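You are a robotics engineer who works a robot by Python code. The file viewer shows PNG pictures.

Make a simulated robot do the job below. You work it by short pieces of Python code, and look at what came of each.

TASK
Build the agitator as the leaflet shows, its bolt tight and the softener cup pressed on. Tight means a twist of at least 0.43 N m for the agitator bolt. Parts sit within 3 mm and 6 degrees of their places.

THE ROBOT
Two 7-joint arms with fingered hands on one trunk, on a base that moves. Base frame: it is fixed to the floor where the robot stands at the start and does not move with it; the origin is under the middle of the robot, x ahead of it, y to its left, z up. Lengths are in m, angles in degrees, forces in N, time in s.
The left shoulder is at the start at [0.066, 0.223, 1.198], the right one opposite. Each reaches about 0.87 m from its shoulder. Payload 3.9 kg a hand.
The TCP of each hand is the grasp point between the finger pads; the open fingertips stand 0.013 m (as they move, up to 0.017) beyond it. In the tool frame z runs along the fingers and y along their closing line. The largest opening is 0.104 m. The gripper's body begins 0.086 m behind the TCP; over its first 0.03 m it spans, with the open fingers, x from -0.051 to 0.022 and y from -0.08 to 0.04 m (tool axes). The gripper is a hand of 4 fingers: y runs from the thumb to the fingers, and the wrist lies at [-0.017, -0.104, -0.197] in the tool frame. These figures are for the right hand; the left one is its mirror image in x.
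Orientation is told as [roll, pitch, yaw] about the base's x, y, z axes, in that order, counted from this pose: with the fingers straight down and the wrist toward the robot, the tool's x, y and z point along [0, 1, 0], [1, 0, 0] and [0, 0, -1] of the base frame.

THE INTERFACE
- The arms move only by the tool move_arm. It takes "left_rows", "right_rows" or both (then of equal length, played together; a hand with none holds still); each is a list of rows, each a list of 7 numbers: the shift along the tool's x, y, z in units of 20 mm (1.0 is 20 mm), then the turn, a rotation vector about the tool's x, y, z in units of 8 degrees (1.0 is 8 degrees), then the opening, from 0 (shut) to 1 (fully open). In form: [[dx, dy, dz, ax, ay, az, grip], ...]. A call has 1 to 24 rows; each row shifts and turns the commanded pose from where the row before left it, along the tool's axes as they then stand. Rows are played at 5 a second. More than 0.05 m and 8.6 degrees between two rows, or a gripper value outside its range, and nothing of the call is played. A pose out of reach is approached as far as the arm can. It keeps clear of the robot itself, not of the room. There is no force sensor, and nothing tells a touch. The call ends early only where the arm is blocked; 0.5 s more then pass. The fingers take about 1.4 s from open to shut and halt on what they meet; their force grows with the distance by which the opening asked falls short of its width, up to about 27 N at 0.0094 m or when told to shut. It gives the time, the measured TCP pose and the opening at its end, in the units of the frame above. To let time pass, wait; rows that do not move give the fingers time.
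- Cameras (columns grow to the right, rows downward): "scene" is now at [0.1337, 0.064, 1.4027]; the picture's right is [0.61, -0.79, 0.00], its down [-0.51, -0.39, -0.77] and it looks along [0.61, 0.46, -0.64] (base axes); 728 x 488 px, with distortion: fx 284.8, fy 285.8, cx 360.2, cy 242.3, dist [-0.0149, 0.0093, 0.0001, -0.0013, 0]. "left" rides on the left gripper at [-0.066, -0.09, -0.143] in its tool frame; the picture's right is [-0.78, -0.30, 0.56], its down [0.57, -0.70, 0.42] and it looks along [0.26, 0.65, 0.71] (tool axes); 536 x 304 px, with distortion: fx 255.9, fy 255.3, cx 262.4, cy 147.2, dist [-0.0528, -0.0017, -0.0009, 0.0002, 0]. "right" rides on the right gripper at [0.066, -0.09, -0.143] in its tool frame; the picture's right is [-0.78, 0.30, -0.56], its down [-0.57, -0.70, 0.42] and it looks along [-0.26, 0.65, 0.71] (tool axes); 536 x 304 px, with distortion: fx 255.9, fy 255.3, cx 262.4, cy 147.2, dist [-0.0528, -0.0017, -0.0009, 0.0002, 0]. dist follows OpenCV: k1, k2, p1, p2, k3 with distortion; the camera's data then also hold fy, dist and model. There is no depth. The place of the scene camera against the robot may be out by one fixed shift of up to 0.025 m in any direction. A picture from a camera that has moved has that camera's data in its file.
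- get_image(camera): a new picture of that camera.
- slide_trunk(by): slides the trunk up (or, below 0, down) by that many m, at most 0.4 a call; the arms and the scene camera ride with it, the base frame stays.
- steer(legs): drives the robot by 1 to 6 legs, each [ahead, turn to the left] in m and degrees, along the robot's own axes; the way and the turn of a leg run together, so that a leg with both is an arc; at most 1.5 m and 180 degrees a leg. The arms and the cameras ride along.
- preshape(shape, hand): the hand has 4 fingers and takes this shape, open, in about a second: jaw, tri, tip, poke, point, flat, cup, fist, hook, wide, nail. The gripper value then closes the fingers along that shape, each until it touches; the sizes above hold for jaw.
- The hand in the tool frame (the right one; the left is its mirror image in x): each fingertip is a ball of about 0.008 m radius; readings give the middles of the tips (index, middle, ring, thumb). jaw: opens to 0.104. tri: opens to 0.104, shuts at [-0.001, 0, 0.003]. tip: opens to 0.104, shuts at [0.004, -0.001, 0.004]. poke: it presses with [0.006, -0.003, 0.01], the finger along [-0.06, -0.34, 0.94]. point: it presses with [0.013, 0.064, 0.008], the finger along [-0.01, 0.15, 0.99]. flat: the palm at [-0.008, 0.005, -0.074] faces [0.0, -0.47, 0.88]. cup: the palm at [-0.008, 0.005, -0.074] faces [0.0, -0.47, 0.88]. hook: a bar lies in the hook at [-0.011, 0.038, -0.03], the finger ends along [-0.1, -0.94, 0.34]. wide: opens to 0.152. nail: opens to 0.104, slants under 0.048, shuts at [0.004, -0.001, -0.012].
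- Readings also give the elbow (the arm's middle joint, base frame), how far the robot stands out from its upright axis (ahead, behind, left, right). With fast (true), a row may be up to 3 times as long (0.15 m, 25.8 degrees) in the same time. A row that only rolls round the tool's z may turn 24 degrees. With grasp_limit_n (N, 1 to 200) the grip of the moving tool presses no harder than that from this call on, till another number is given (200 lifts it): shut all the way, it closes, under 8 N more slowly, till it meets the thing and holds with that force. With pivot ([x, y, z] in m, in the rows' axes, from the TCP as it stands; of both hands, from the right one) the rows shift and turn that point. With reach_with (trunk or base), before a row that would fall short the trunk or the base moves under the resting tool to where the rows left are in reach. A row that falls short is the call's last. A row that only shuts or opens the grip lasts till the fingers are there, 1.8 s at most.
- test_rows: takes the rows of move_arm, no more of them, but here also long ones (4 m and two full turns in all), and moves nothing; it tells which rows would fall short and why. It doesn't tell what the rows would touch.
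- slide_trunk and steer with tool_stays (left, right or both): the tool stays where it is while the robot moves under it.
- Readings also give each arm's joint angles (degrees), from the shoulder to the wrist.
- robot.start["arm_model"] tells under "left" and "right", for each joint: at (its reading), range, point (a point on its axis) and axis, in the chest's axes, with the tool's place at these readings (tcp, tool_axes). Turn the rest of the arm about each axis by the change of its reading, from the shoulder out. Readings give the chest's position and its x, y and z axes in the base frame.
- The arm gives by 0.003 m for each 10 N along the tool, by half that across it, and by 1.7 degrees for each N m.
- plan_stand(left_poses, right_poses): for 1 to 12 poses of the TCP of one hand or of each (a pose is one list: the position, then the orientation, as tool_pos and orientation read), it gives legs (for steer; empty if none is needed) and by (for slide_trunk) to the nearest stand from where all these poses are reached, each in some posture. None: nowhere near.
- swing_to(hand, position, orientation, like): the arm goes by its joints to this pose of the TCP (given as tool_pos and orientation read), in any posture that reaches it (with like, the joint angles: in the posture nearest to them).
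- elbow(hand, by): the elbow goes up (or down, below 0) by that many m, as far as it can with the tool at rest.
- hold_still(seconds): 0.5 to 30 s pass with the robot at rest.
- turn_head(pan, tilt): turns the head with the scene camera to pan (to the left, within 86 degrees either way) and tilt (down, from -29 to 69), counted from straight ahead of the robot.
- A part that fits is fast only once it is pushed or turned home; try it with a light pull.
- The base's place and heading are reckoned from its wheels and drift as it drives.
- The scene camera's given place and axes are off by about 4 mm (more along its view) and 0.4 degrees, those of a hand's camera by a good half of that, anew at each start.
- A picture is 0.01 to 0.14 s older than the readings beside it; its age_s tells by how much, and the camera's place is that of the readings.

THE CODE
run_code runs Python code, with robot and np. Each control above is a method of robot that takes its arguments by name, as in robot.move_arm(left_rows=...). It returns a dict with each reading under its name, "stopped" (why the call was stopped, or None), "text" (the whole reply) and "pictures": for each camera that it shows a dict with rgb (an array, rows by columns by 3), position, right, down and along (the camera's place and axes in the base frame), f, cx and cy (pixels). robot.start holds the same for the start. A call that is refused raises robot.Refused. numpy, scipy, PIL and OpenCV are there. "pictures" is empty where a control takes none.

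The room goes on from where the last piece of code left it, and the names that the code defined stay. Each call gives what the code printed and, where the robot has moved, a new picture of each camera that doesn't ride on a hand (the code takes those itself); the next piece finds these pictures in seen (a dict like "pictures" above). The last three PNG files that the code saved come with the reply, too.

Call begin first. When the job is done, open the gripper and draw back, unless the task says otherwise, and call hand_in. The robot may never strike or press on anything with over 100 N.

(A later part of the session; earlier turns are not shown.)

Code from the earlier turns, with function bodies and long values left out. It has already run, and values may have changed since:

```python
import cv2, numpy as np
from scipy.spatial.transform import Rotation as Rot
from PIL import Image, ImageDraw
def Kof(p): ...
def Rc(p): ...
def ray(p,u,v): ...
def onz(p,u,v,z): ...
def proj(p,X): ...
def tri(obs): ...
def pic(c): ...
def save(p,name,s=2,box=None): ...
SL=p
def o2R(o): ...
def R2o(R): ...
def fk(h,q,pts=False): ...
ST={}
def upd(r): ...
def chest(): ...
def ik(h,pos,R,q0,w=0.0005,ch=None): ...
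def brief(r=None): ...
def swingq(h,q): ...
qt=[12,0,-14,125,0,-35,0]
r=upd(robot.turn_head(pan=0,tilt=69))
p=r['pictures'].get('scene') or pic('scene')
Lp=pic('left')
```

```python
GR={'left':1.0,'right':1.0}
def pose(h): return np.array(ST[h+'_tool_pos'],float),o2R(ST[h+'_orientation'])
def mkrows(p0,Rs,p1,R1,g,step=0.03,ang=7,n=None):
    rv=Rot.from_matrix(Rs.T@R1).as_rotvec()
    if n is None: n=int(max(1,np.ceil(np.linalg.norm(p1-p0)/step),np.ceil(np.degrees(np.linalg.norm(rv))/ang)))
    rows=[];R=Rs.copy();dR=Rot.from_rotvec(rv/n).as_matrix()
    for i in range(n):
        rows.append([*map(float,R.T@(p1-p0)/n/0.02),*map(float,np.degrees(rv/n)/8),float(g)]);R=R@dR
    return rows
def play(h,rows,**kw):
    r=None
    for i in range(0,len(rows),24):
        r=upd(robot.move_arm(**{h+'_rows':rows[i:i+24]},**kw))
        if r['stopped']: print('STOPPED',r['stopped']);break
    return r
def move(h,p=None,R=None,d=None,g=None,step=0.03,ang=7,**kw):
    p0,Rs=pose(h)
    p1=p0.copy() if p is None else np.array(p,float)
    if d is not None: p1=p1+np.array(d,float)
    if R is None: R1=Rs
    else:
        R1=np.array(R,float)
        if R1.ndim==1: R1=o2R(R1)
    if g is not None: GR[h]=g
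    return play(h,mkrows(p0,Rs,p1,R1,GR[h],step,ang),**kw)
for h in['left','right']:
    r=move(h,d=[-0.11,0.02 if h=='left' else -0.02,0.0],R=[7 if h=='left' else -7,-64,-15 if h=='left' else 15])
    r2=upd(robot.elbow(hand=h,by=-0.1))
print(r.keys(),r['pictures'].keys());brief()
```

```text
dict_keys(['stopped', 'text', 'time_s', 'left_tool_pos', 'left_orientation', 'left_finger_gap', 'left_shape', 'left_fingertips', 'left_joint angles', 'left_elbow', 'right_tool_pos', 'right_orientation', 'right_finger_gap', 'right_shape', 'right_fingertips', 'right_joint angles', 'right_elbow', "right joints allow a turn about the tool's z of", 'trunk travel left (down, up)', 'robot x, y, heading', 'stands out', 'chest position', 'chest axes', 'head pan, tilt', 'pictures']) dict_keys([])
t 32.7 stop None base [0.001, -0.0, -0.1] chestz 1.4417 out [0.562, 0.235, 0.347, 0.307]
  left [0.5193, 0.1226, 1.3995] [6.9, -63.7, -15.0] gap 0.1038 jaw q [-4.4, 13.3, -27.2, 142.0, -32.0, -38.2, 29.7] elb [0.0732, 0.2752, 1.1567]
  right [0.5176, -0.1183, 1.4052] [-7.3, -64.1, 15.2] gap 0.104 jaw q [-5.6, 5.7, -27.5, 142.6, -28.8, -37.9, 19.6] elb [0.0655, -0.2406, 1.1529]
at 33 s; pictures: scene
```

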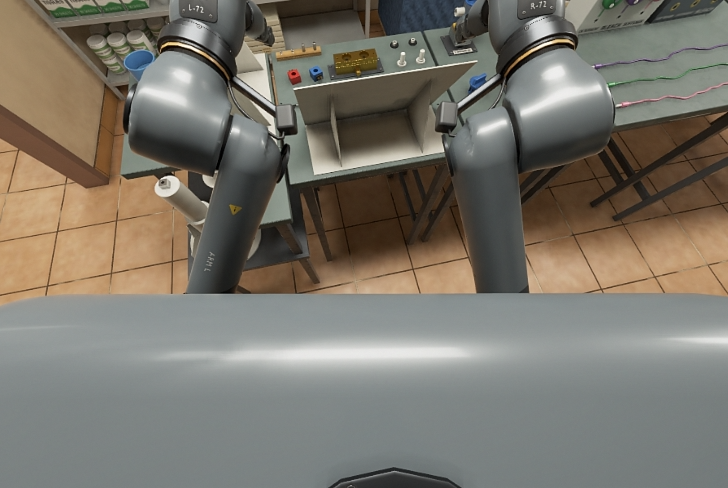

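```python
r=upd(robot.elbow(hand='left',by=-0.05));brief()
r=upd(robot.steer(legs=[[0.11,0],[0,60]]));brief()
r=upd(robot.turn_head(pan=60,tilt=40));p=r['pictures'].get('scene') or pic('scene');SW=p
```

```text
t 33.3 stop None base [0.001, -0.0, -0.1] chestz 1.4417 out [0.562, 0.235, 0.346, 0.308]
  left [0.519, 0.122, 1.3983] [6.9, -63.7, -15.1] gap 0.1038 jaw q [-4.4, 13.3, -27.2, 142.0, -32.0, -38.2, 29.7] elb [0.0751, 0.2779, 1.1553]
  right [0.5185, -0.1195, 1.4049] [-7.2, -64.1, 15.1] gap 0.104 jaw q [-5.5, 5.8, -27.5, 142.6, -28.8, -37.9, 19.7] elb [0.0655, -0.2406, 1.1529]
t 37.4 stop None base [0.1074, -0.0021, 60.3] chestz 1.4409 out [0.561, 0.235, 0.346, 0.31]
  left [0.2547, 0.5108, 1.3991] [7.0, -63.8, 45.7] gap 0.1038 jaw q [-4.5, 13.3, -27.1, 142.1, -31.7, -38.2, 29.6] elb [-0.0985, 0.1977, 1.1553]
  right [0.466, 0.3924, 1.4031] [-6.9, -63.9, 75.6] gap 0.104 jaw q [-5.5, 5.9, -27.4, 142.8, -28.6, -38.3, 19.6] elb [0.347, -0.0601, 1.1521]
at 39 s; pictures: scene
```

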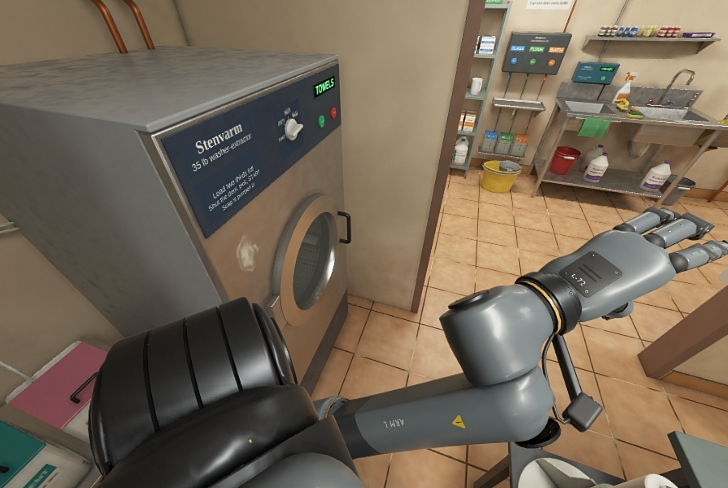

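```python
a=np.radians(12);Q=np.array([[np.cos(a),np.sin(a),0],[-np.sin(a),np.cos(a),0],[0,0,1]])
for k,o in {'handle':[(SL,290/1.5,372/1.5),(SW,350,240)],'knob':[(SL,50/1.5,92/1.5),(SW,301,127)],'red':[(SL,148/1.5,108/1.5),(SW,334,112)]}.items():
    X,e=tri(o);print(k,Q@X,e)
for k,(u,v) in {'wall end':(417,313),'washer':(347,315),'post':(660,379)}.items(): print(k,Q@onz(SW,u,v,0))
print(Q@onz(SW,510,444,0.536),Q@onz(SW,669,434,0.88))
print(Q@np.array([0.1074,-0.0021,0]))
```

```text
handle [-0.2755  1.0738  0.7953] [0.0023, 0.0023]
knob [-0.3134  0.8313  1.3825] [0.0007, 0.0007]
red [-0.3337  1.1042  1.3488] [0.0019, 0.0019]
wall end [0.0922 1.3757 0.    ]
washer [-0.363   1.2041  0.    ]
post [1.4994 1.3735 0.    ]
[0.4813 0.5473 0.536 ] [0.7159 0.5558 0.88  ]
[ 0.1046 -0.0244  0.    ]
at 39 s; pictures: none, as the robot has not moved
```

```python
r=upd(robot.steer(legs=[[0,41.7],[0.57,0]]));brief()
def bp(): 
    x,y,hd=ST['robot x, y, heading'];return (Q@np.array([x,y,0]))[:2],hd-12
print(bp())
r=upd(robot.turn_head(pan=-70,tilt=50));p=r['pictures'].get('scene') or pic('scene');SA=p
```

```text
t 44.4 stop None base [-0.0174, 0.538, 103.6] chestz 1.4423 out [0.559, 0.235, 0.346, 0.309]
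  left [-0.2614, 1.0139, 1.4002] [6.9, -63.9, 88.5] gap 0.1038 jaw q [-4.5, 13.3, -27.1, 142.1, -31.8, -38.3, 29.6] elb [-0.3076, 0.545, 1.1553]
  right [-0.0269, 1.0714, 1.4042] [-7.0, -63.9, 118.6] gap 0.104 jaw q [-5.5, 5.9, -27.5, 142.8, -28.6, -38.3, 19.6] elb [0.1941, 0.6603, 1.1525]
(array([0.0948, 0.5299]), 91.6)
at 47 s; pictures: scene
```

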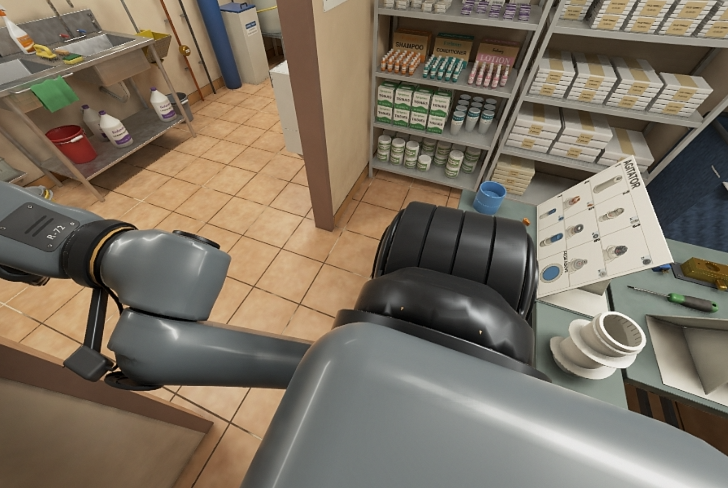

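```python
r=upd(robot.steer(legs=[[0,-8],[0.70,-83.6]]));brief();print(bp())
if not r['stopped']:
    r=upd(robot.steer(legs=[[0.17,0],[0,-90]]));brief();print(bp())
r=upd(robot.turn_head(pan=0,tilt=50));p=r['pictures'].get('scene') or pic('scene');SB=p;save(p,'a.png',2)
```

```text
t 52.1 stop None base [0.3603, 1.0419, 10.8] chestz 1.4418 out [0.562, 0.238, 0.346, 0.309]
  left [0.8452, 1.2612, 1.3981] [6.8, -63.8, -4.2] gap 0.1038 jaw q [-4.6, 13.3, -27.1, 142.2, -31.7, -38.2, 29.6] elb [0.3773, 1.3312, 1.1544]
  right [0.8902, 1.025, 1.4032] [-6.8, -63.7, 25.8] gap 0.104 jaw q [-5.5, 5.9, -27.5, 142.8, -28.6, -38.3, 19.6] elb [0.4729, 0.8225, 1.1509]
(array([0.569 , 0.9442]), -1.1999999999999993)
t 57.6 stop None base [0.5166, 1.0782, -77.8] chestz 1.4413 out [0.561, 0.242, 0.346, 0.309]
  left [0.7445, 0.5929, 1.399] [6.8, -63.8, -93.1] gap 0.1038 jaw q [-4.6, 13.3, -27.1, 142.1, -31.8, -38.1, 29.6] elb [0.8023, 1.0628, 1.1556]
  right [0.5084, 0.5438, 1.4038] [-7.0, -63.9, -63.1] gap 0.104 jaw q [-5.5, 5.8, -27.5, 142.8, -28.7, -38.3, 19.6] elb [0.2954, 0.958, 1.1521]
(array([0.7295, 0.9472]), -89.8)
at 59 s; pictures: scene, a.png
```

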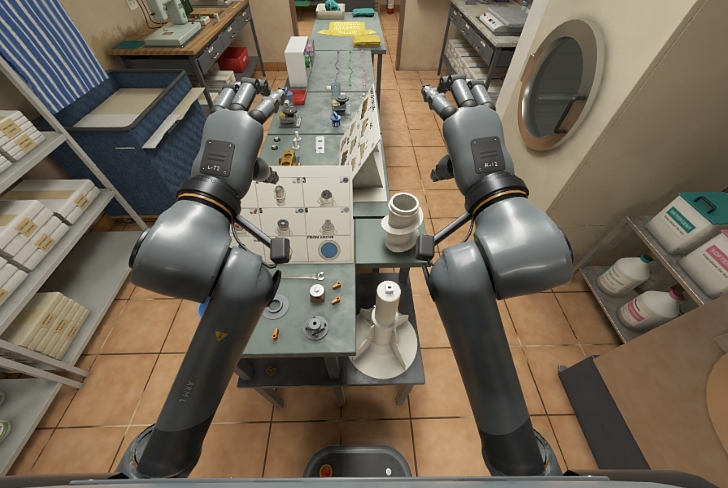

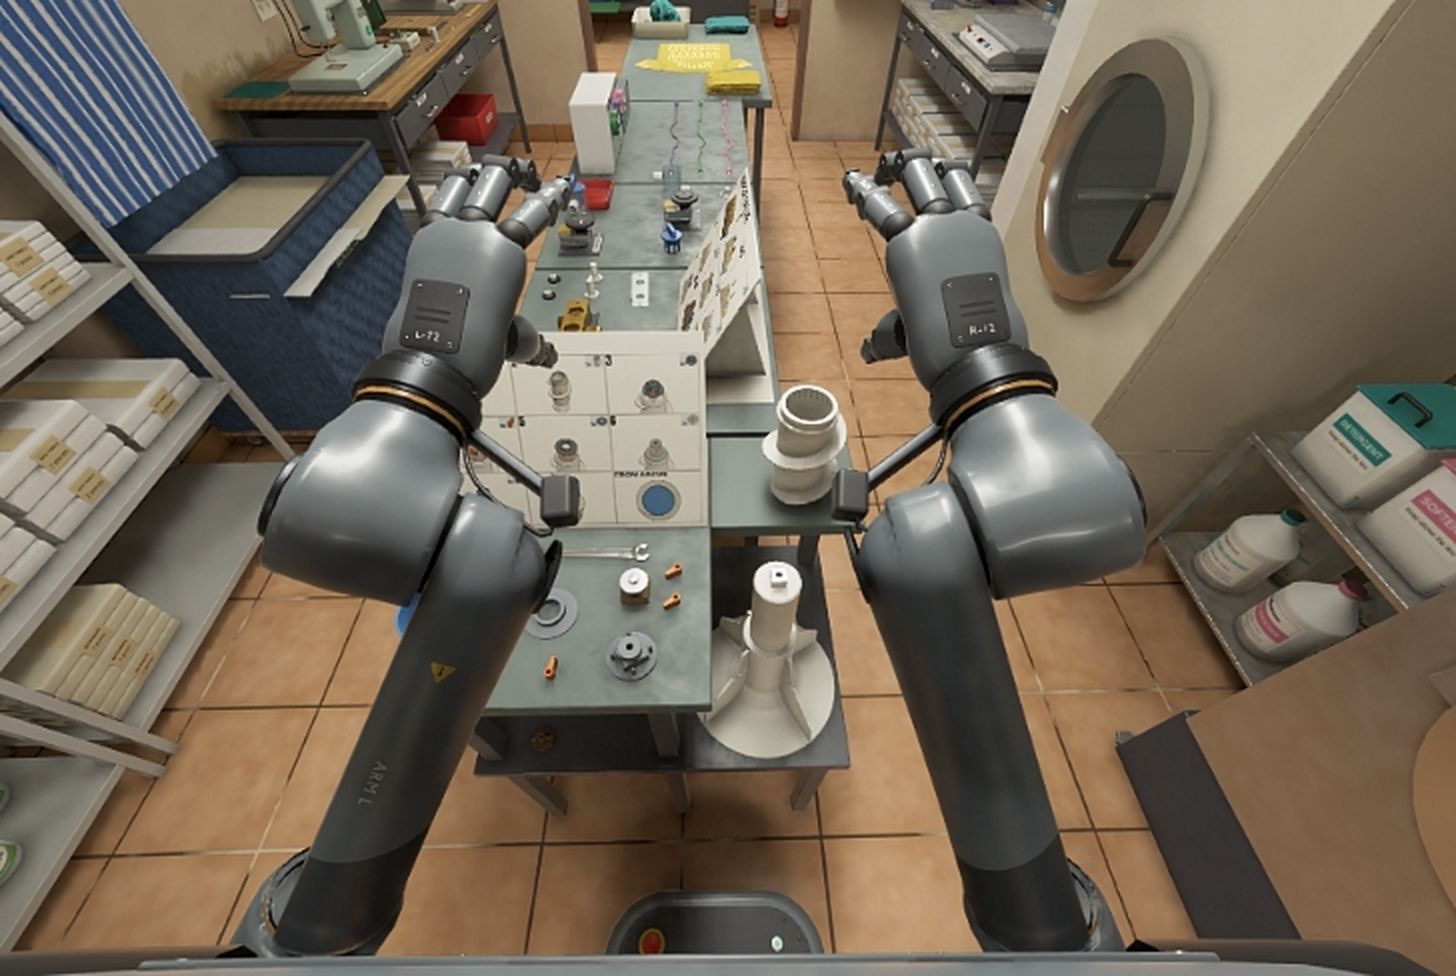

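```python
WH=-77.8;WO=np.array([0.5166,1.0782,0]);WR=Rot.from_euler('z',WH,degrees=True).as_matrix()
def toW(p): return WR.T@(np.array(p,float)-WO)
def toB(p): return WR@np.array(p,float)+WO
def pose(h): return toW(ST[h+'_tool_pos']),WR.T@o2R(ST[h+'_orientation'])
def chest(): return toW(ST['chest position']),WR.T@np.array(ST['chest axes']).T
def cvt(p):
    q=dict(p);q['position']=toW(p['position'])
    for k in('right','down','along'): q[k]=WR.T@np.array(p[k])
    return q
def pic(c):
    r=robot.get_image(camera=c);
    if 'time_s' in r: upd(r)
    return cvt(r['pictures'][c])
def brief(hs=('left','right')):
    s=ST;x,y,hd=s['robot x, y, heading']
    print('t',s['time_s'],'stop',s.get('stopped'),'base',toW([x,y,0])[:2],round(hd-WH,1),'chestz',s['chest position'][2])
    for h in hs:
        p,R=pose(h);print(' ',h,p,R2o(R).round(1),'gap',s[h+'_finger_gap'],s[h+'_shape'],'q',s[h+'_joint angles'],'elb',toW(s[h+'_elbow']).round(2))
def swing(h,p,R,like=None):
    R=np.array(R,float)
    if R.ndim==1:R=o2R(R)
    kw={} if like is None else {'like':list(map(float,like))}
    return upd(robot.swing_to(hand=h,position=list(map(float,toB(p))),orientation=list(map(float,R2o(WR@R))),**kw))
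def head(pan,tilt):
    r=upd(robot.turn_head(pan=pan,tilt=tilt));return cvt(r['pictures']['scene']) if r['pictures'].get('scene') else pic('scene')
SB=cvt(SB)
move('left',[0.45,0.42,1.3],[0,-30,10]);move('right',[0.45,-0.42,1.3],[0,-30,-10]);brief()
S=head(8,42);save(S,'a.png',4,(230,140,520,400));S2=S
```

```text
t 62.5 stop None base [0. 0.] 0.0 chestz 1.4428
  left [0.5171 0.1454 1.3911] [  4.5 -61.4 -11.8] gap 0.1038 jaw q [-3.0, 34.6, -24.8, 143.7, -34.8, -43.7, 53.1] elb [0.09 0.38 1.2 ]
  right [ 0.5175 -0.1514  1.3944] [ -4.6 -61.5  10.7] gap 0.104 jaw q [2.7, 54.2, -27.5, 143.6, -38.0, -50.6, 74.4] elb [ 0.11 -0.45  1.26]
at 64 s; pictures: scene, a.png
```

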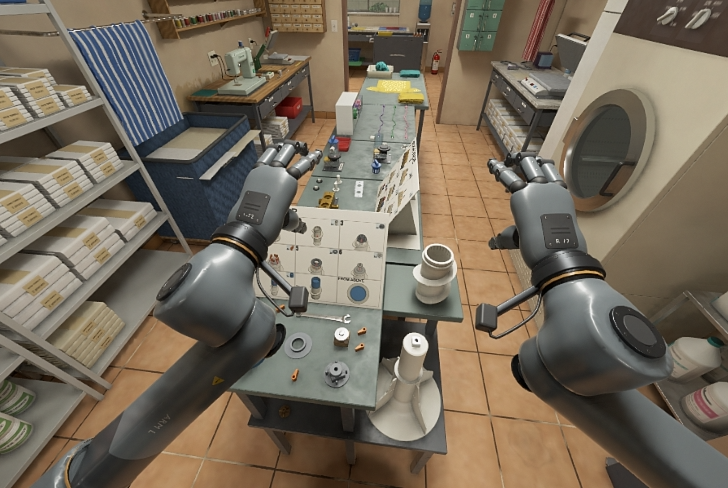

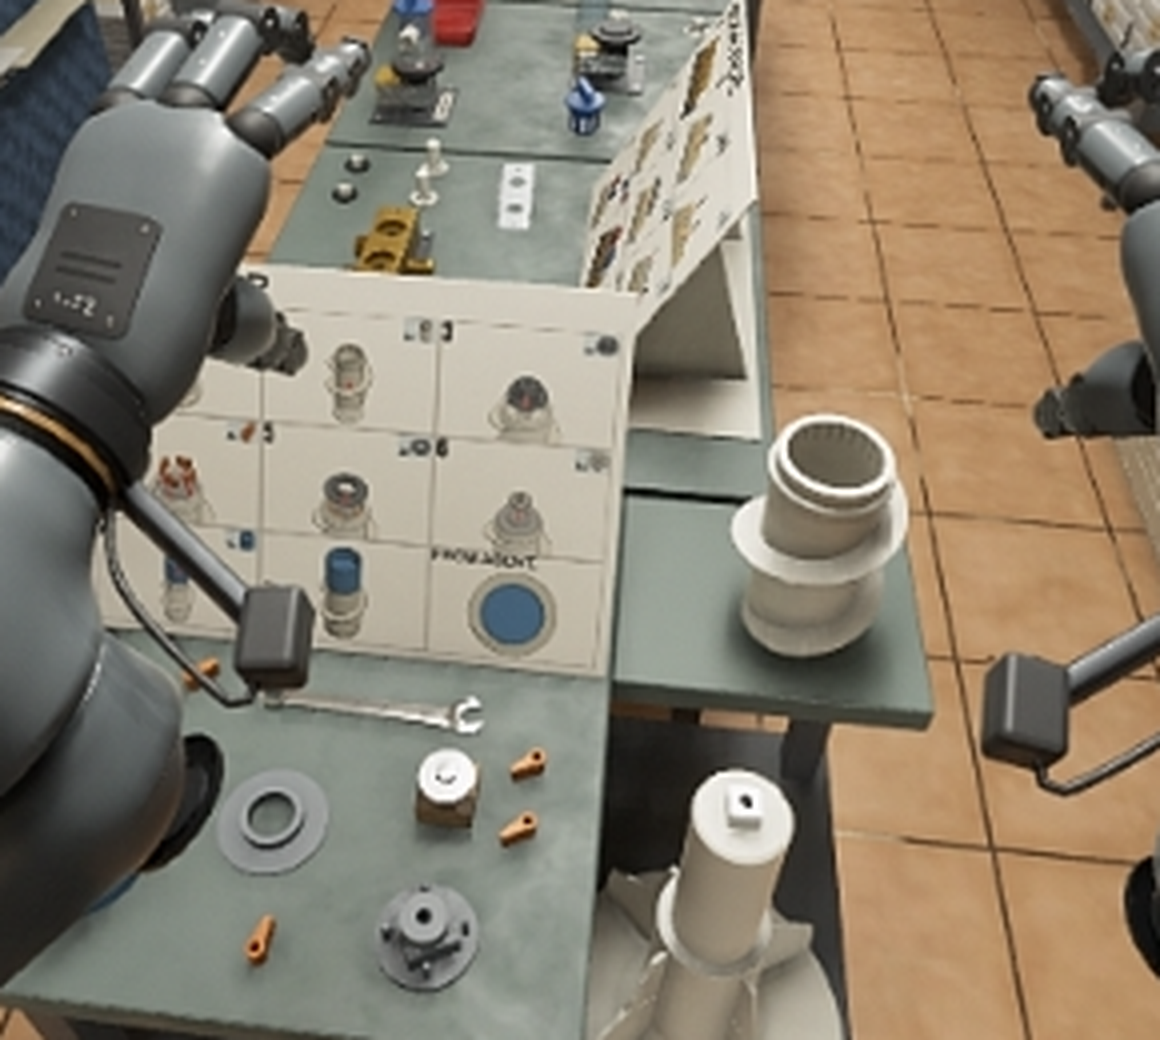

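```python
def extra(r):
    keys=set(r.keys())
    for l in r['text'].split('\n'):
        if l.split(':')[0] not in keys and l.strip(): print('  >>',l[:400])
def play(h,rows,**kw):
    r=None
    for i in range(0,len(rows),24):
        r=upd(robot.move_arm(**{h+'_rows':rows[i:i+24]},**kw));extra(r)
        if r['stopped']: print('STOPPED',r['stopped']);break
    return r
r=move('left',[0.52,0.2,1.3],[0,-35,0]);r=move('right',[0.52,-0.2,1.3],[0,-35,0]);brief()
r=move('left',[0.45,0.48,1.2],[0,-15,15]);r=move('right',[0.45,-0.42,1.2],[0,-15,-15]);brief()
print(r['text'])
```

```text
t 65.2 stop None base [0. 0.] 0.0 chestz 1.4411
  left [0.5188 0.1494 1.3807] [  3.6 -58.8 -10. ] gap 0.1038 jaw q [0.7, 51.0, -26.9, 143.6, -35.6, -50.0, 70.0] elb [0.1  0.44 1.25]
  right [ 0.5175 -0.1558  1.3858] [ -4.4 -59.5   9.9] gap 0.104 jaw q [1.2, 51.1, -26.6, 143.6, -35.6, -50.3, 69.7] elb [ 0.11 -0.44  1.25]
t 66.5 stop None base [0. 0.] 0.0 chestz 1.4409
  left [0.5188 0.1561 1.3764] [  3.2 -58.3  -9.2] gap 0.1038 jaw q [0.2, 53.2, -26.5, 143.6, -35.6, -50.3, 72.1] elb [0.1  0.45 1.26]
  right [ 0.5186 -0.1585  1.3821] [ -3.6 -58.5   8.7] gap 0.104 jaw q [0.8, 51.4, -26.2, 143.9, -34.6, -51.0, 69.5] elb [ 0.1  -0.44  1.25]
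time_s: 66.5
left_tool_pos: [0.7788, 0.6041, 1.3764]
left_orientation: [3.2, -58.3, -87.0]
left_finger_gap: 0.1038
left_shape: jaw
left_fingertips: [[-0.0121, 0.0586, 0.0032], [0.0116, 0.0595, 0.0043], [0.0346, 0.06, 0.0004], [0.0002, -0.0602, 0.0015]]
left_joint angles: [0.2, 53.2, -26.5, 143.6, -35.6, -50.3, 72.1]
left_elbow: [0.9741, 1.0723, 1.2593]
right_tool_pos: [0.4713, 0.5378, 1.3821]
right_orientation: [-3.6, -58.5, -69.1]
right_finger_gap: 0.104
right_shape: jaw
right_fingertips: [[0.0118, 0.0581, 0.0044], [-0.0114, 0.0603, 0.0037], [-0.0352, 0.0601, 0.0004], [0.0008, -0.0605, 0.0008]]
right_joint angles: [0.8, 51.4, -26.2, 143.9, -34.6, -51.0, 69.5]
right_elbow: [0.1093, 0.8863, 1.2517]
right hand out of reach, approached as far as the arm can: row 1 (row 1: joint 4 at its end (1 is at the shoulder); short by 0.022 m and 4.0 degrees)
right joints allow a turn about the tool's z of: [90.0, -220.0]
trunk travel left (down, up): [-0.895, 0.045]
robot x, y, heading: [0.5166, 1.0782, -77.8]
stands out: [0.563, 0.242, 0.521, 0.516]
chest position: [0.5176, 1.0753, 1.4409]
chest axes: [[0.2074, -0.9783, 0.0], [0.9783, 0.2074, 0.0002], [-0.0002, 0.0, 1.0]]
head pan, tilt: [7.9, 42.1]
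at 66 s; pictures: scene
```

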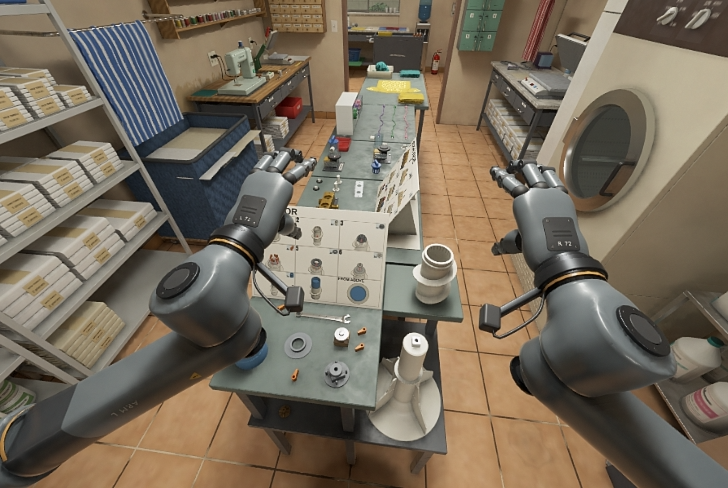

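```python
def extra(r):
    for l in r['text'].split('\n'):
        k=l.split(':')[0]
        if (k not in ST0 and 'allow a turn' not in k) and l.strip(): print('  >>',l[:400])
ST0=set(robot.start.keys())
r=move('left',[0.60,0.22,1.37]);r=move('right',[0.60,-0.22,1.37])
r=move('left',[0.52,0.50,1.2],[0,-15,15]);r=move('right',[0.48,-0.40,1.2],[0,-15,-15]);brief()
S=pic('scene');S3=S;save(S,'a.png',5,(220,190,470,420))
```

```text
t 74.9 stop None base [0. 0.] 0.0 chestz 1.4458
  left [0.5209 0.4987 1.1971] [  0.1 -15.   14.9] gap 0.1038 jaw q [-35.8, 86.9, 10.8, 117.2, 28.3, -33.0, 67.5] elb [0.03 0.51 1.44]
  right [ 0.4806 -0.3999  1.199 ] [  0.3 -15.1 -15. ] gap 0.104 jaw q [-31.5, 73.0, 6.5, 134.8, 17.4, -51.6, 66.4] elb [ 0.   -0.5   1.37]
at 75 s; pictures: scene, a.png
```

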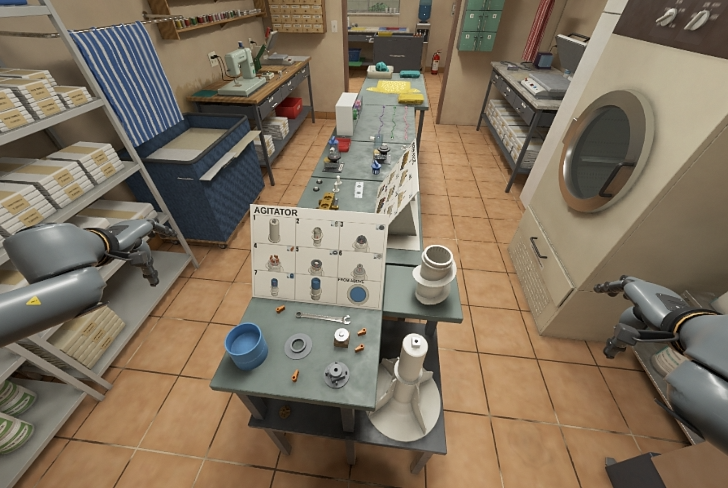

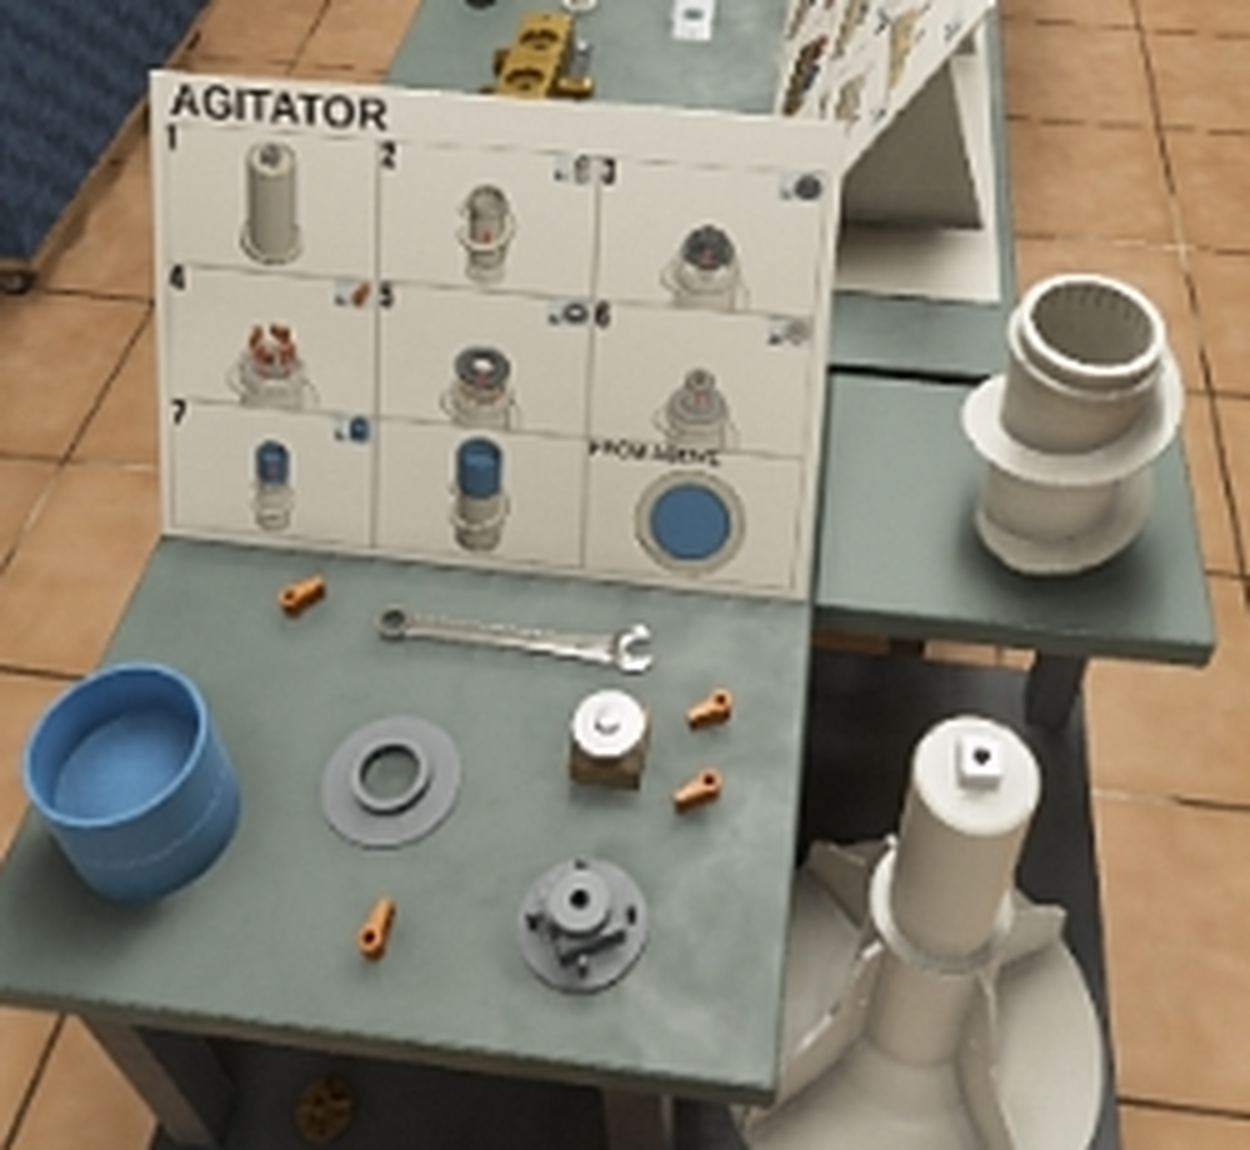

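```python
def cz(u,v,s=5,b=(220,190)): return ((u+0.5)/s+b[0]-0.5,(v+0.5)/s+b[1]-0.5)
for k,(u,v,z) in {'leafBL':(163,535,.88),'leafBR':(808,602,.88),'leafTL':(152,72,1.152),'leafTR':(845,127,1.152),'dogA':(300,597,.89),'dogB':(710,708,.89),'dogC':(698,790,.89),'dogD':(377,930,.89),'ring':(393,623,.883),'open':(635,650,.883),'plate':(392,782,.883),'bolt':(607,718,.93),'cam':(580,898,.92),'cup':(118,742,.96),'post':(981,756,.94),'auger':(1090,322,1.07),'tblFR':(775,1090,.88),'notch':(812,603,.88),'augR':(1213,645,.88)}.items(): print(k,onz(S3,*cz(u,v),z))
CAM={'right':(np.array([0.066,-0.09,-0.143]),None),'left':(None,None)}
for h in['left','right']:
    p=pic(h);P,R=pose(h);CAM[h]=(R.T@(p['position']-P),R.T@Rc(p));print(CAM[h])
    save(p,h+'.png',1.5)
```

```text
leafBL [0.683  0.4476 0.88  ]
leafBR [0.688  0.0182 0.88  ]
leafTL [0.8263 0.4439 1.152 ]
leafTR [0.8268 0.0212 1.152 ]
dogA [0.642  0.3363 0.89  ]
dogB [0.5996 0.0696 0.89  ]
dogC [0.5479 0.0696 0.89  ]
dogD [0.4484 0.2259 0.89  ]
ring [0.6357 0.2749 0.883 ]
open [0.6369 0.1212 0.883 ]
plate [0.5329 0.2444 0.883 ]
bolt [0.5625 0.1227 0.93  ]
cam [0.4663 0.1193 0.92  ]
cup [0.4971 0.3708 0.96  ]
post [ 0.5612 -0.0824  0.94  ]
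auger [ 0.7688 -0.13    1.07  ]
tblFR [0.4033 0.0114 0.88  ]
notch [0.6876 0.0156 0.88  ]
augR [ 0.6896 -0.2346  0.88  ]
(array([-0.0666, -0.0908, -0.1444]), array([[-0.7762,  0.5715,  0.2665],
       [-0.2957, -0.7031,  0.6467],
       [ 0.5568,  0.4231,  0.7148]]))
(array([ 0.0675, -0.0895, -0.143 ]), array([[-0.7755, -0.5729, -0.265 ],
       [ 0.2981, -0.7024,  0.6463],
       [-0.5565,  0.4221,  0.7156]]))
at 75 s; pictures: left.png, right.png
```

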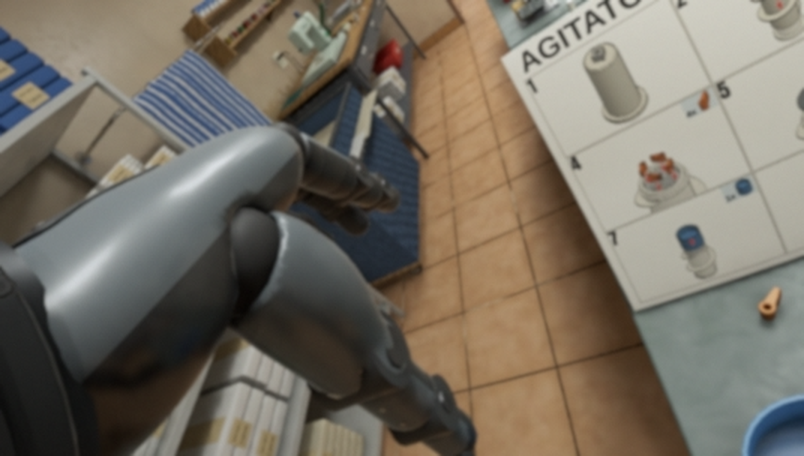

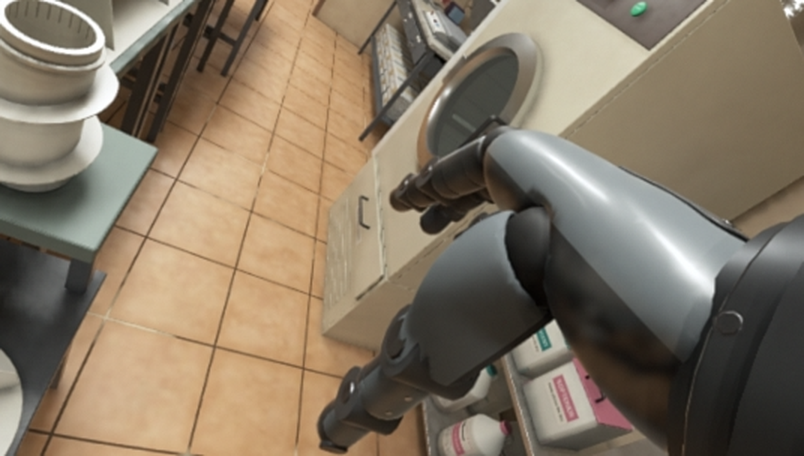

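```python
def rect(p,O,U,V,w,h,res):
    # O top-left, U right, V down
    uu,vv=np.meshgrid((np.arange(int(w/res))+.5)*res,(np.arange(int(h/res))+.5)*res)
    X=np.array(O)+uu[...,None]*np.array(U)+vv[...,None]*np.array(V)
    Xc=(X-p['position'])@Rc(p);z=Xc[...,2];x=Xc[...,0]/z;y=Xc[...,1]/z;r2=x*x+y*y
    k1,k2,p1,p2,k3=p['dist'];f=1+k1*r2+k2*r2**2
    xd=x*f+2*p1*x*y+p2*(r2+2*x*x);yd=y*f+p1*(r2+2*y*y)+2*p2*x*y
    mx=p['f']*xd+p['cx'];my=p['fy']*yd+p['cy'];bad=(z<0.01)|(r2>3)
    mx[bad]=-10
    return cv2.remap(p['rgb'],mx.astype('f4'),my.astype('f4'),cv2.INTER_CUBIC)
LV=np.array([0.685-0.8265,0,0.88-1.152]);LV/=np.linalg.norm(LV)
def leaf(p,name,res=0.00033):
    Image.fromarray(rect(p,[0.8265,0.45,1.152],[0,-1,0],LV,0.44,0.31,res)).save(name)
move('right',[0.58,-0.15,1.22],[0,-15,0]);move('right',[0.66,0.08,1.13],[0,-15,0]);brief(['right'])
p=pic('right');leaf(p,'a.png');save(p,'right.png',2)
```

```text
t 79.7 stop None base [0. 0.] 0.0 chestz 1.4467
  right [0.6592 0.083  1.1295] [ -0.3 -15.1   0.1] gap 0.104 jaw q [50.9, 12.7, -64.3, 77.2, 0.4, -70.8, 77.2] elb [ 0.32 -0.23  1.28]
at 80 s; pictures: scene, a.png, right.png
```

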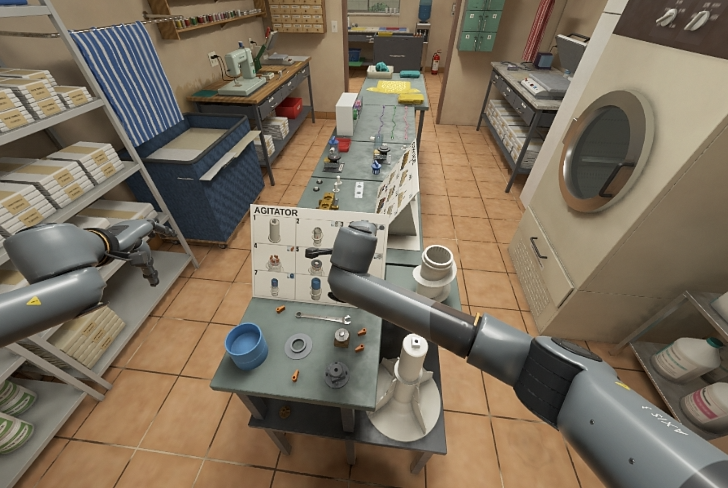

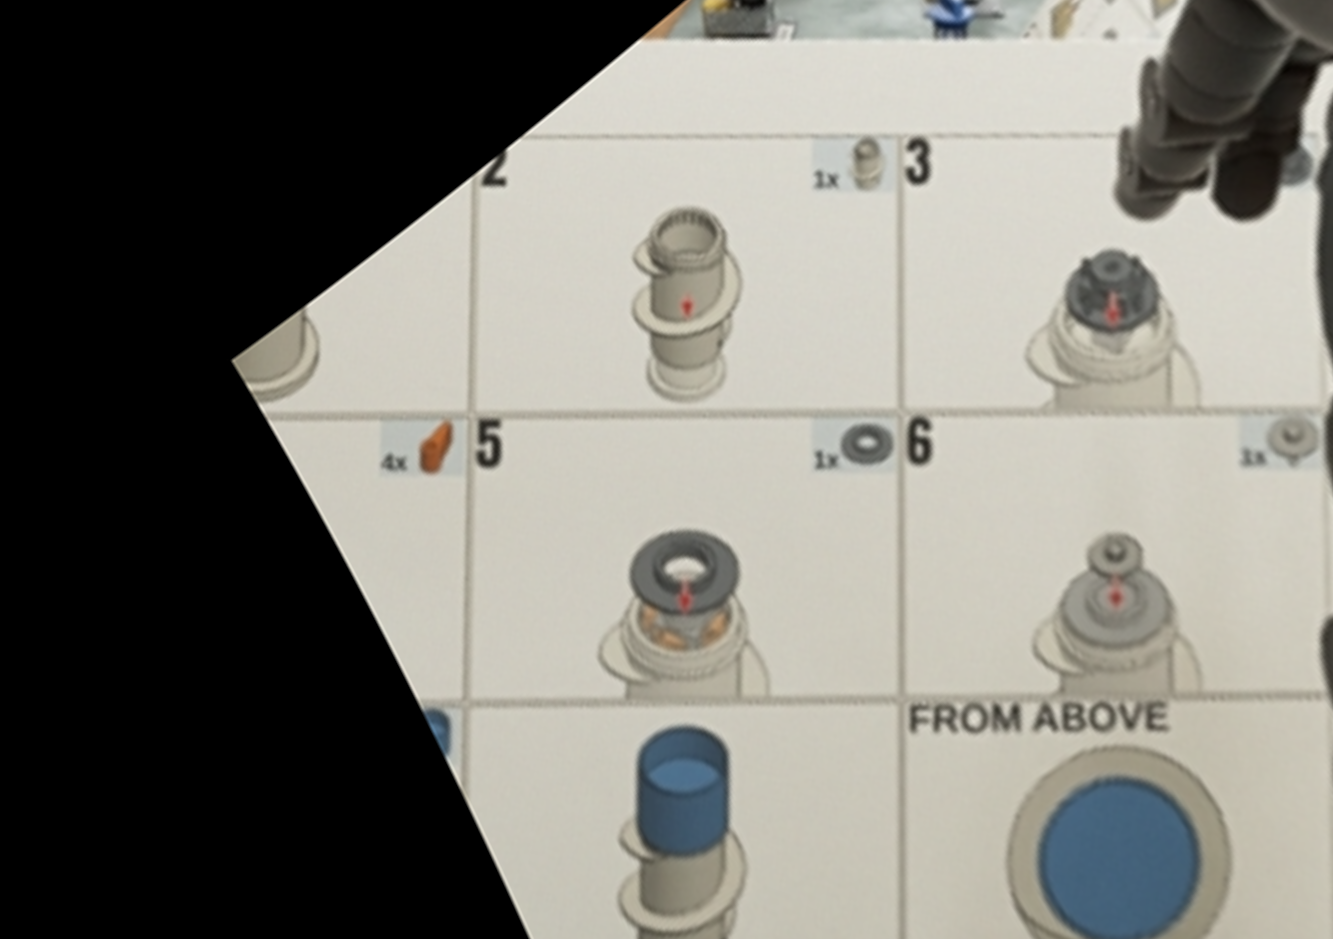

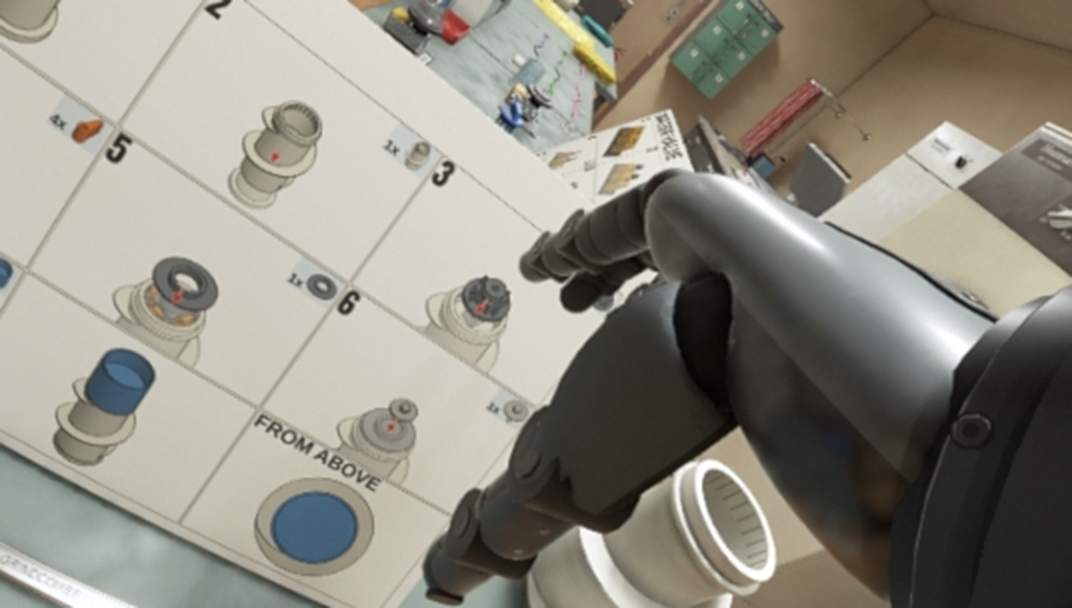

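```python
move('right',[0.66,0.27,1.04],[0,-5,0]);brief(['right'])
p=pic('right');PL4=p
Image.fromarray(rect(p,np.array([0.8265,0.45,1.152])+LV*0.04,[0,-1,0],LV,0.18,0.27,0.00025)).save('a.png');save(p,'right.png',2)
```

```text
>> right hand out of reach, approached as far as the arm can: row 5 (row 5: the arm would meet the robot's body; short by 0.015 m and 1.0 degrees)
t 81.7 stop None base [0. 0.] 0.0 chestz 1.4484
  right [0.6605 0.2033 1.0722] [-0.  -8.7 -0. ] gap 0.104 jaw q [67.2, -15.9, -76.1, 30.3, 17.5, -55.8, 83.3] elb [ 0.31 -0.07  1.33]
at 82 s; pictures: scene, a.png, right.png
```

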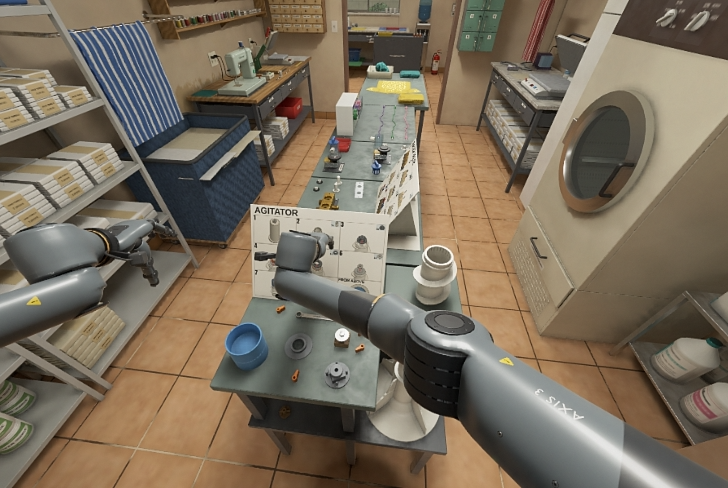

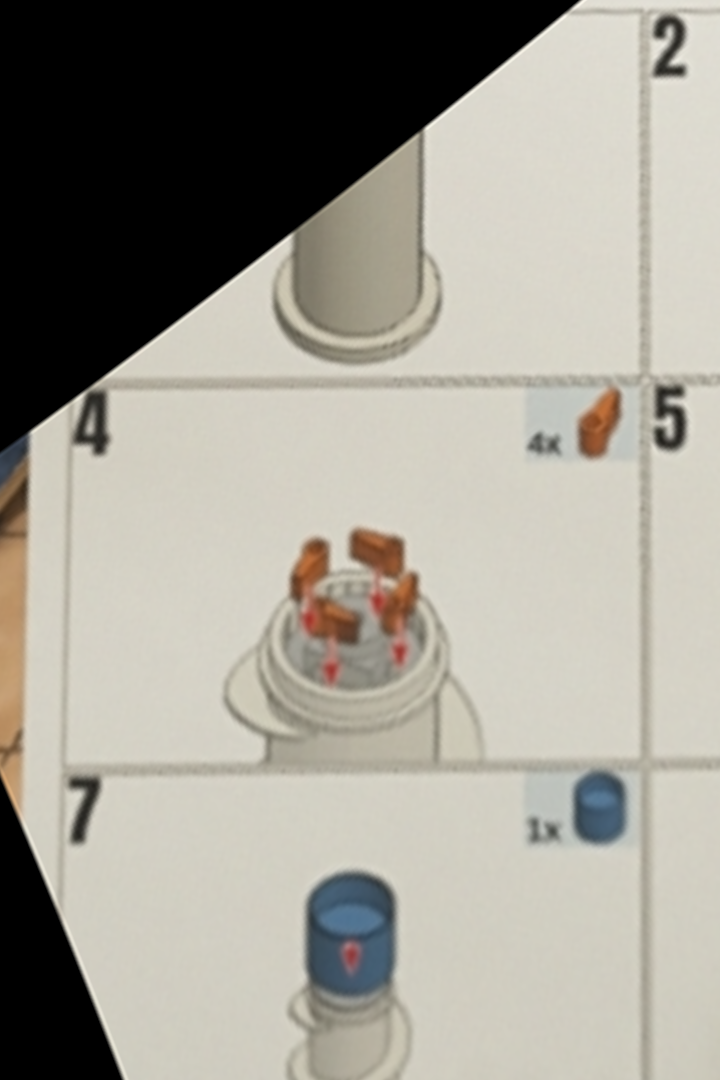

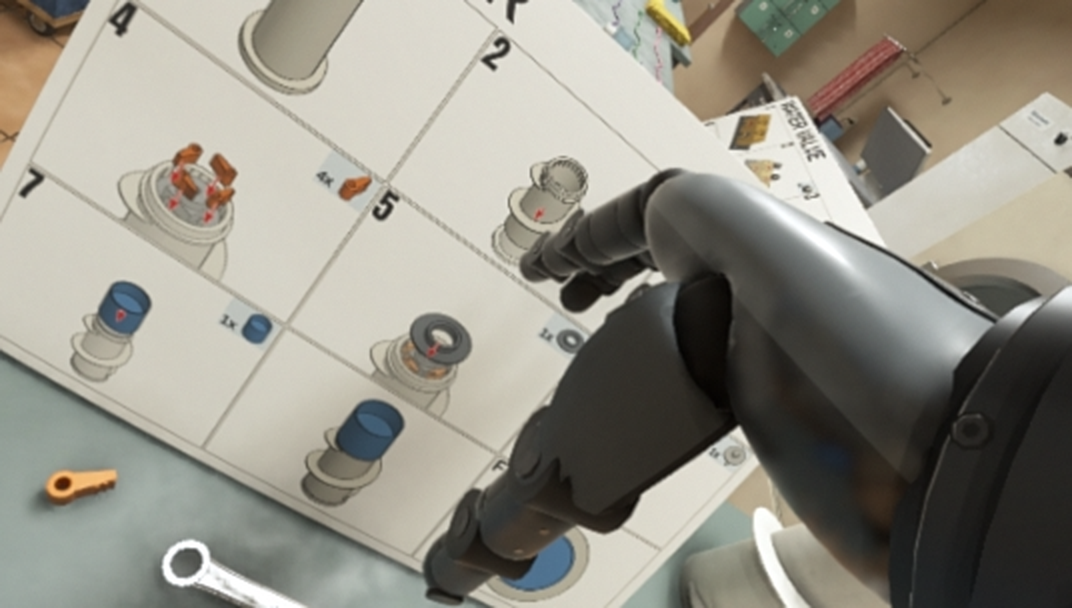

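```python
move('right',[0.55,0.0,1.12],[0,0,0]);brief(['right'])
def reach(h,pos,R,cp,seeds=None):
    best=None
    seeds=seeds or [[30,40,-50,100,-10,-70,70],[60,60,-70,100,-60,-70,120],[-20,70,10,120,20,-50,60],[90,55,-60,110,-100,90,-90],[0,60,40,120,70,-90,20]]
    for s in seeds:
        q,e,a=ik(h,pos,R,np.array(s,float),w=0.0002,ch=(np.array(cp,float),np.eye(3)))
        if e<0.002 and a<1: return q
    return None
for cp in ([0,0,1.44],[0,0,1.32],[0.06,0.05,1.35]):
    print(cp)
    for nm,pos in {'post':(0.56,-0.08,0.96),'auger':(0.77,-0.13,1.06),'dogA':(0.642,0.336,0.89),'dogD':(0.448,0.226,0.89),'dogB':(0.6,0.07,0.89),'cup':(0.497,0.37,0.94)}.items():
        print(' ',nm,{h:[y for y in range(-180,180,30) if reach(h,pos,o2R([0,0,y]),cp) is not None] for h in['right','left']})
```

```text
t 84.5 stop None base [0. 0.] 0.0 chestz 1.4485
  right [ 0.55   -0.003   1.1229] [ 0.1  0.1 -0.3] gap 0.104 jaw q [52.0, 38.1, -72.5, 110.8, 23.0, -81.4, 84.9] elb [ 0.32 -0.34  1.32]
[0, 0, 1.44]
  post {'right': [-120, -90, -60, -30, 0, 30, 60, 90, 120], 'left': [-90, -60, -30, 0, 30, 60]}
  auger {'right': [-30, 0, 30], 'left': []}
  dogA {'right': [], 'left': [-30, 0, 30, 60]}
  dogD {'right': [0, 30, 60, 90], 'left': [-180, -150, -120, -90, -60, -30, 0, 30, 60, 90, 120, 150]}
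  dogB {'right': [-30, 0, 30, 60], 'left': [-90, -60, -30, 0, 30, 60]}
  cup {'right': [], 'left': [-180, -150, -120, -90, -60, -30, 0, 30, 60, 90, 120, 150]}
[0, 0, 1.32]
  post {'right': [-180, -150, -120, -90, -60, -30, 0, 30, 60, 90, 120, 150], 'left': [-120, -90, -60, -30, 0, 30, 60, 90]}
  auger {'right': [-60, -30, 0, 30, 60], 'left': []}
  dogA {'right': [], 'left': [-60, -30, 0, 30, 60, 90, 120]}
  dogD {'right': [-30, 0, 30, 60, 90, 120], 'left': [-180, -150, -120, -90, -60, -30, 0, 30, 60, 90, 120, 150]}
  dogB {'right': [-60, -30, 0, 30, 60, 90], 'left': [-120, -90, -60, -30, 0, 30, 60, 90]}
  cup {'right': [], 'left': [-180, -150, -120, -90, -60, -30, 0, 30, 60, 90, 120, 150]}
[0.06, 0.05, 1.35]
  post {'right': [-180, -150, -120, -90, -60, -30, 0, 30, 60, 90, 120, 150], 'left': [-150, -120, -90, -60, -30, 0, 30, 60, 90]}
  auger {'right': [-90, -60, -30, 0, 30, 60], 'left': [-30]}
  dogA {'right': [], 'left': [-120, -90, -60, -30, 0, 30, 60, 90, 120, 150]}
  dogD {'right': [-60, -30, 0, 30, 60, 90, 120, 150], 'left': [-180, -150, -120, -90, -60, -30, 0, 30, 60, 90, 120, 150]}
  dogB {'right': [-90, -60, -30, 0, 30, 60, 90, 120, 150], 'left': [-150, -120, -90, -60, -30, 0, 30, 60, 90, 120]}
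  cup {'right': [30, 60, 90], 'left': [-180, -150, -120, -90, -60, -30, 0, 30, 60, 90, 120, 150]}
at 85 s; pictures: scene
```

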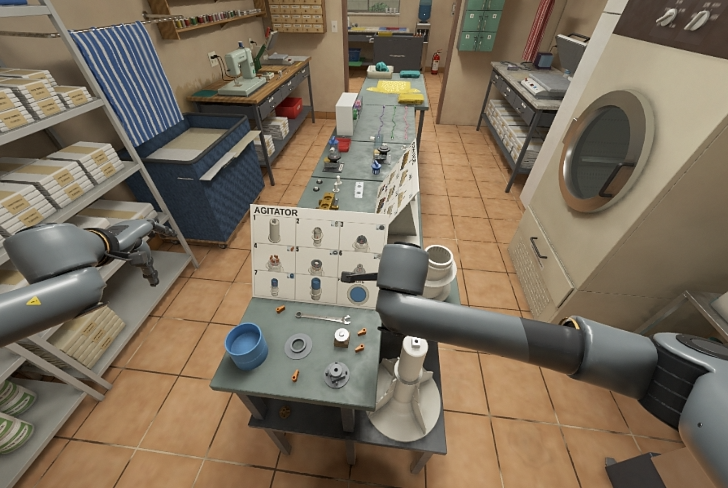

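```python
move('right',[0.50,-0.25,1.25],[0,-10,0]);move('left',[0.50,0.45,1.27],[0,-15,0])
r=upd(robot.steer(legs=[[0,40],[0.105,0],[0,-32]]));extra(r);brief()
r=upd(robot.slide_trunk(by=-0.09));extra(r);brief()
S=head(0,52);S4=S;save(S,'a.png',4,(200,130,520,400))
```

```text
t 93.6 stop None base [0.0823 0.0626] 7.5 chestz 1.4544
  left [0.5142 0.5798 1.2687] [  0.  -15.    7.3] gap 0.1038 jaw q [-45.4, 81.8, 33.5, 126.6, 57.2, -35.8, 33.8] elb [0.01 0.56 1.45]
  right [ 0.6068 -0.1184  1.2473] [  0.  -10.1   7.7] gap 0.104 jaw q [15.3, 97.1, -33.4, 143.3, 30.5, -53.9, 79.3] elb [ 0.26 -0.43  1.48]
t 95.3 stop None base [0.0823 0.0626] 7.5 chestz 1.3674
  left [0.5147 0.5801 1.1788] [  0.  -14.9   7.3] gap 0.1038 jaw q [-45.6, 82.0, 33.2, 126.4, 56.8, -35.3, 34.2] elb [0.01 0.57 1.36]
  right [ 0.6075 -0.1186  1.1573] [  0.  -10.    7.7] gap 0.104 jaw q [15.4, 96.9, -33.8, 143.3, 30.1, -53.9, 79.4] elb [ 0.26 -0.42  1.39]
at 96 s; pictures: scene, a.png
```

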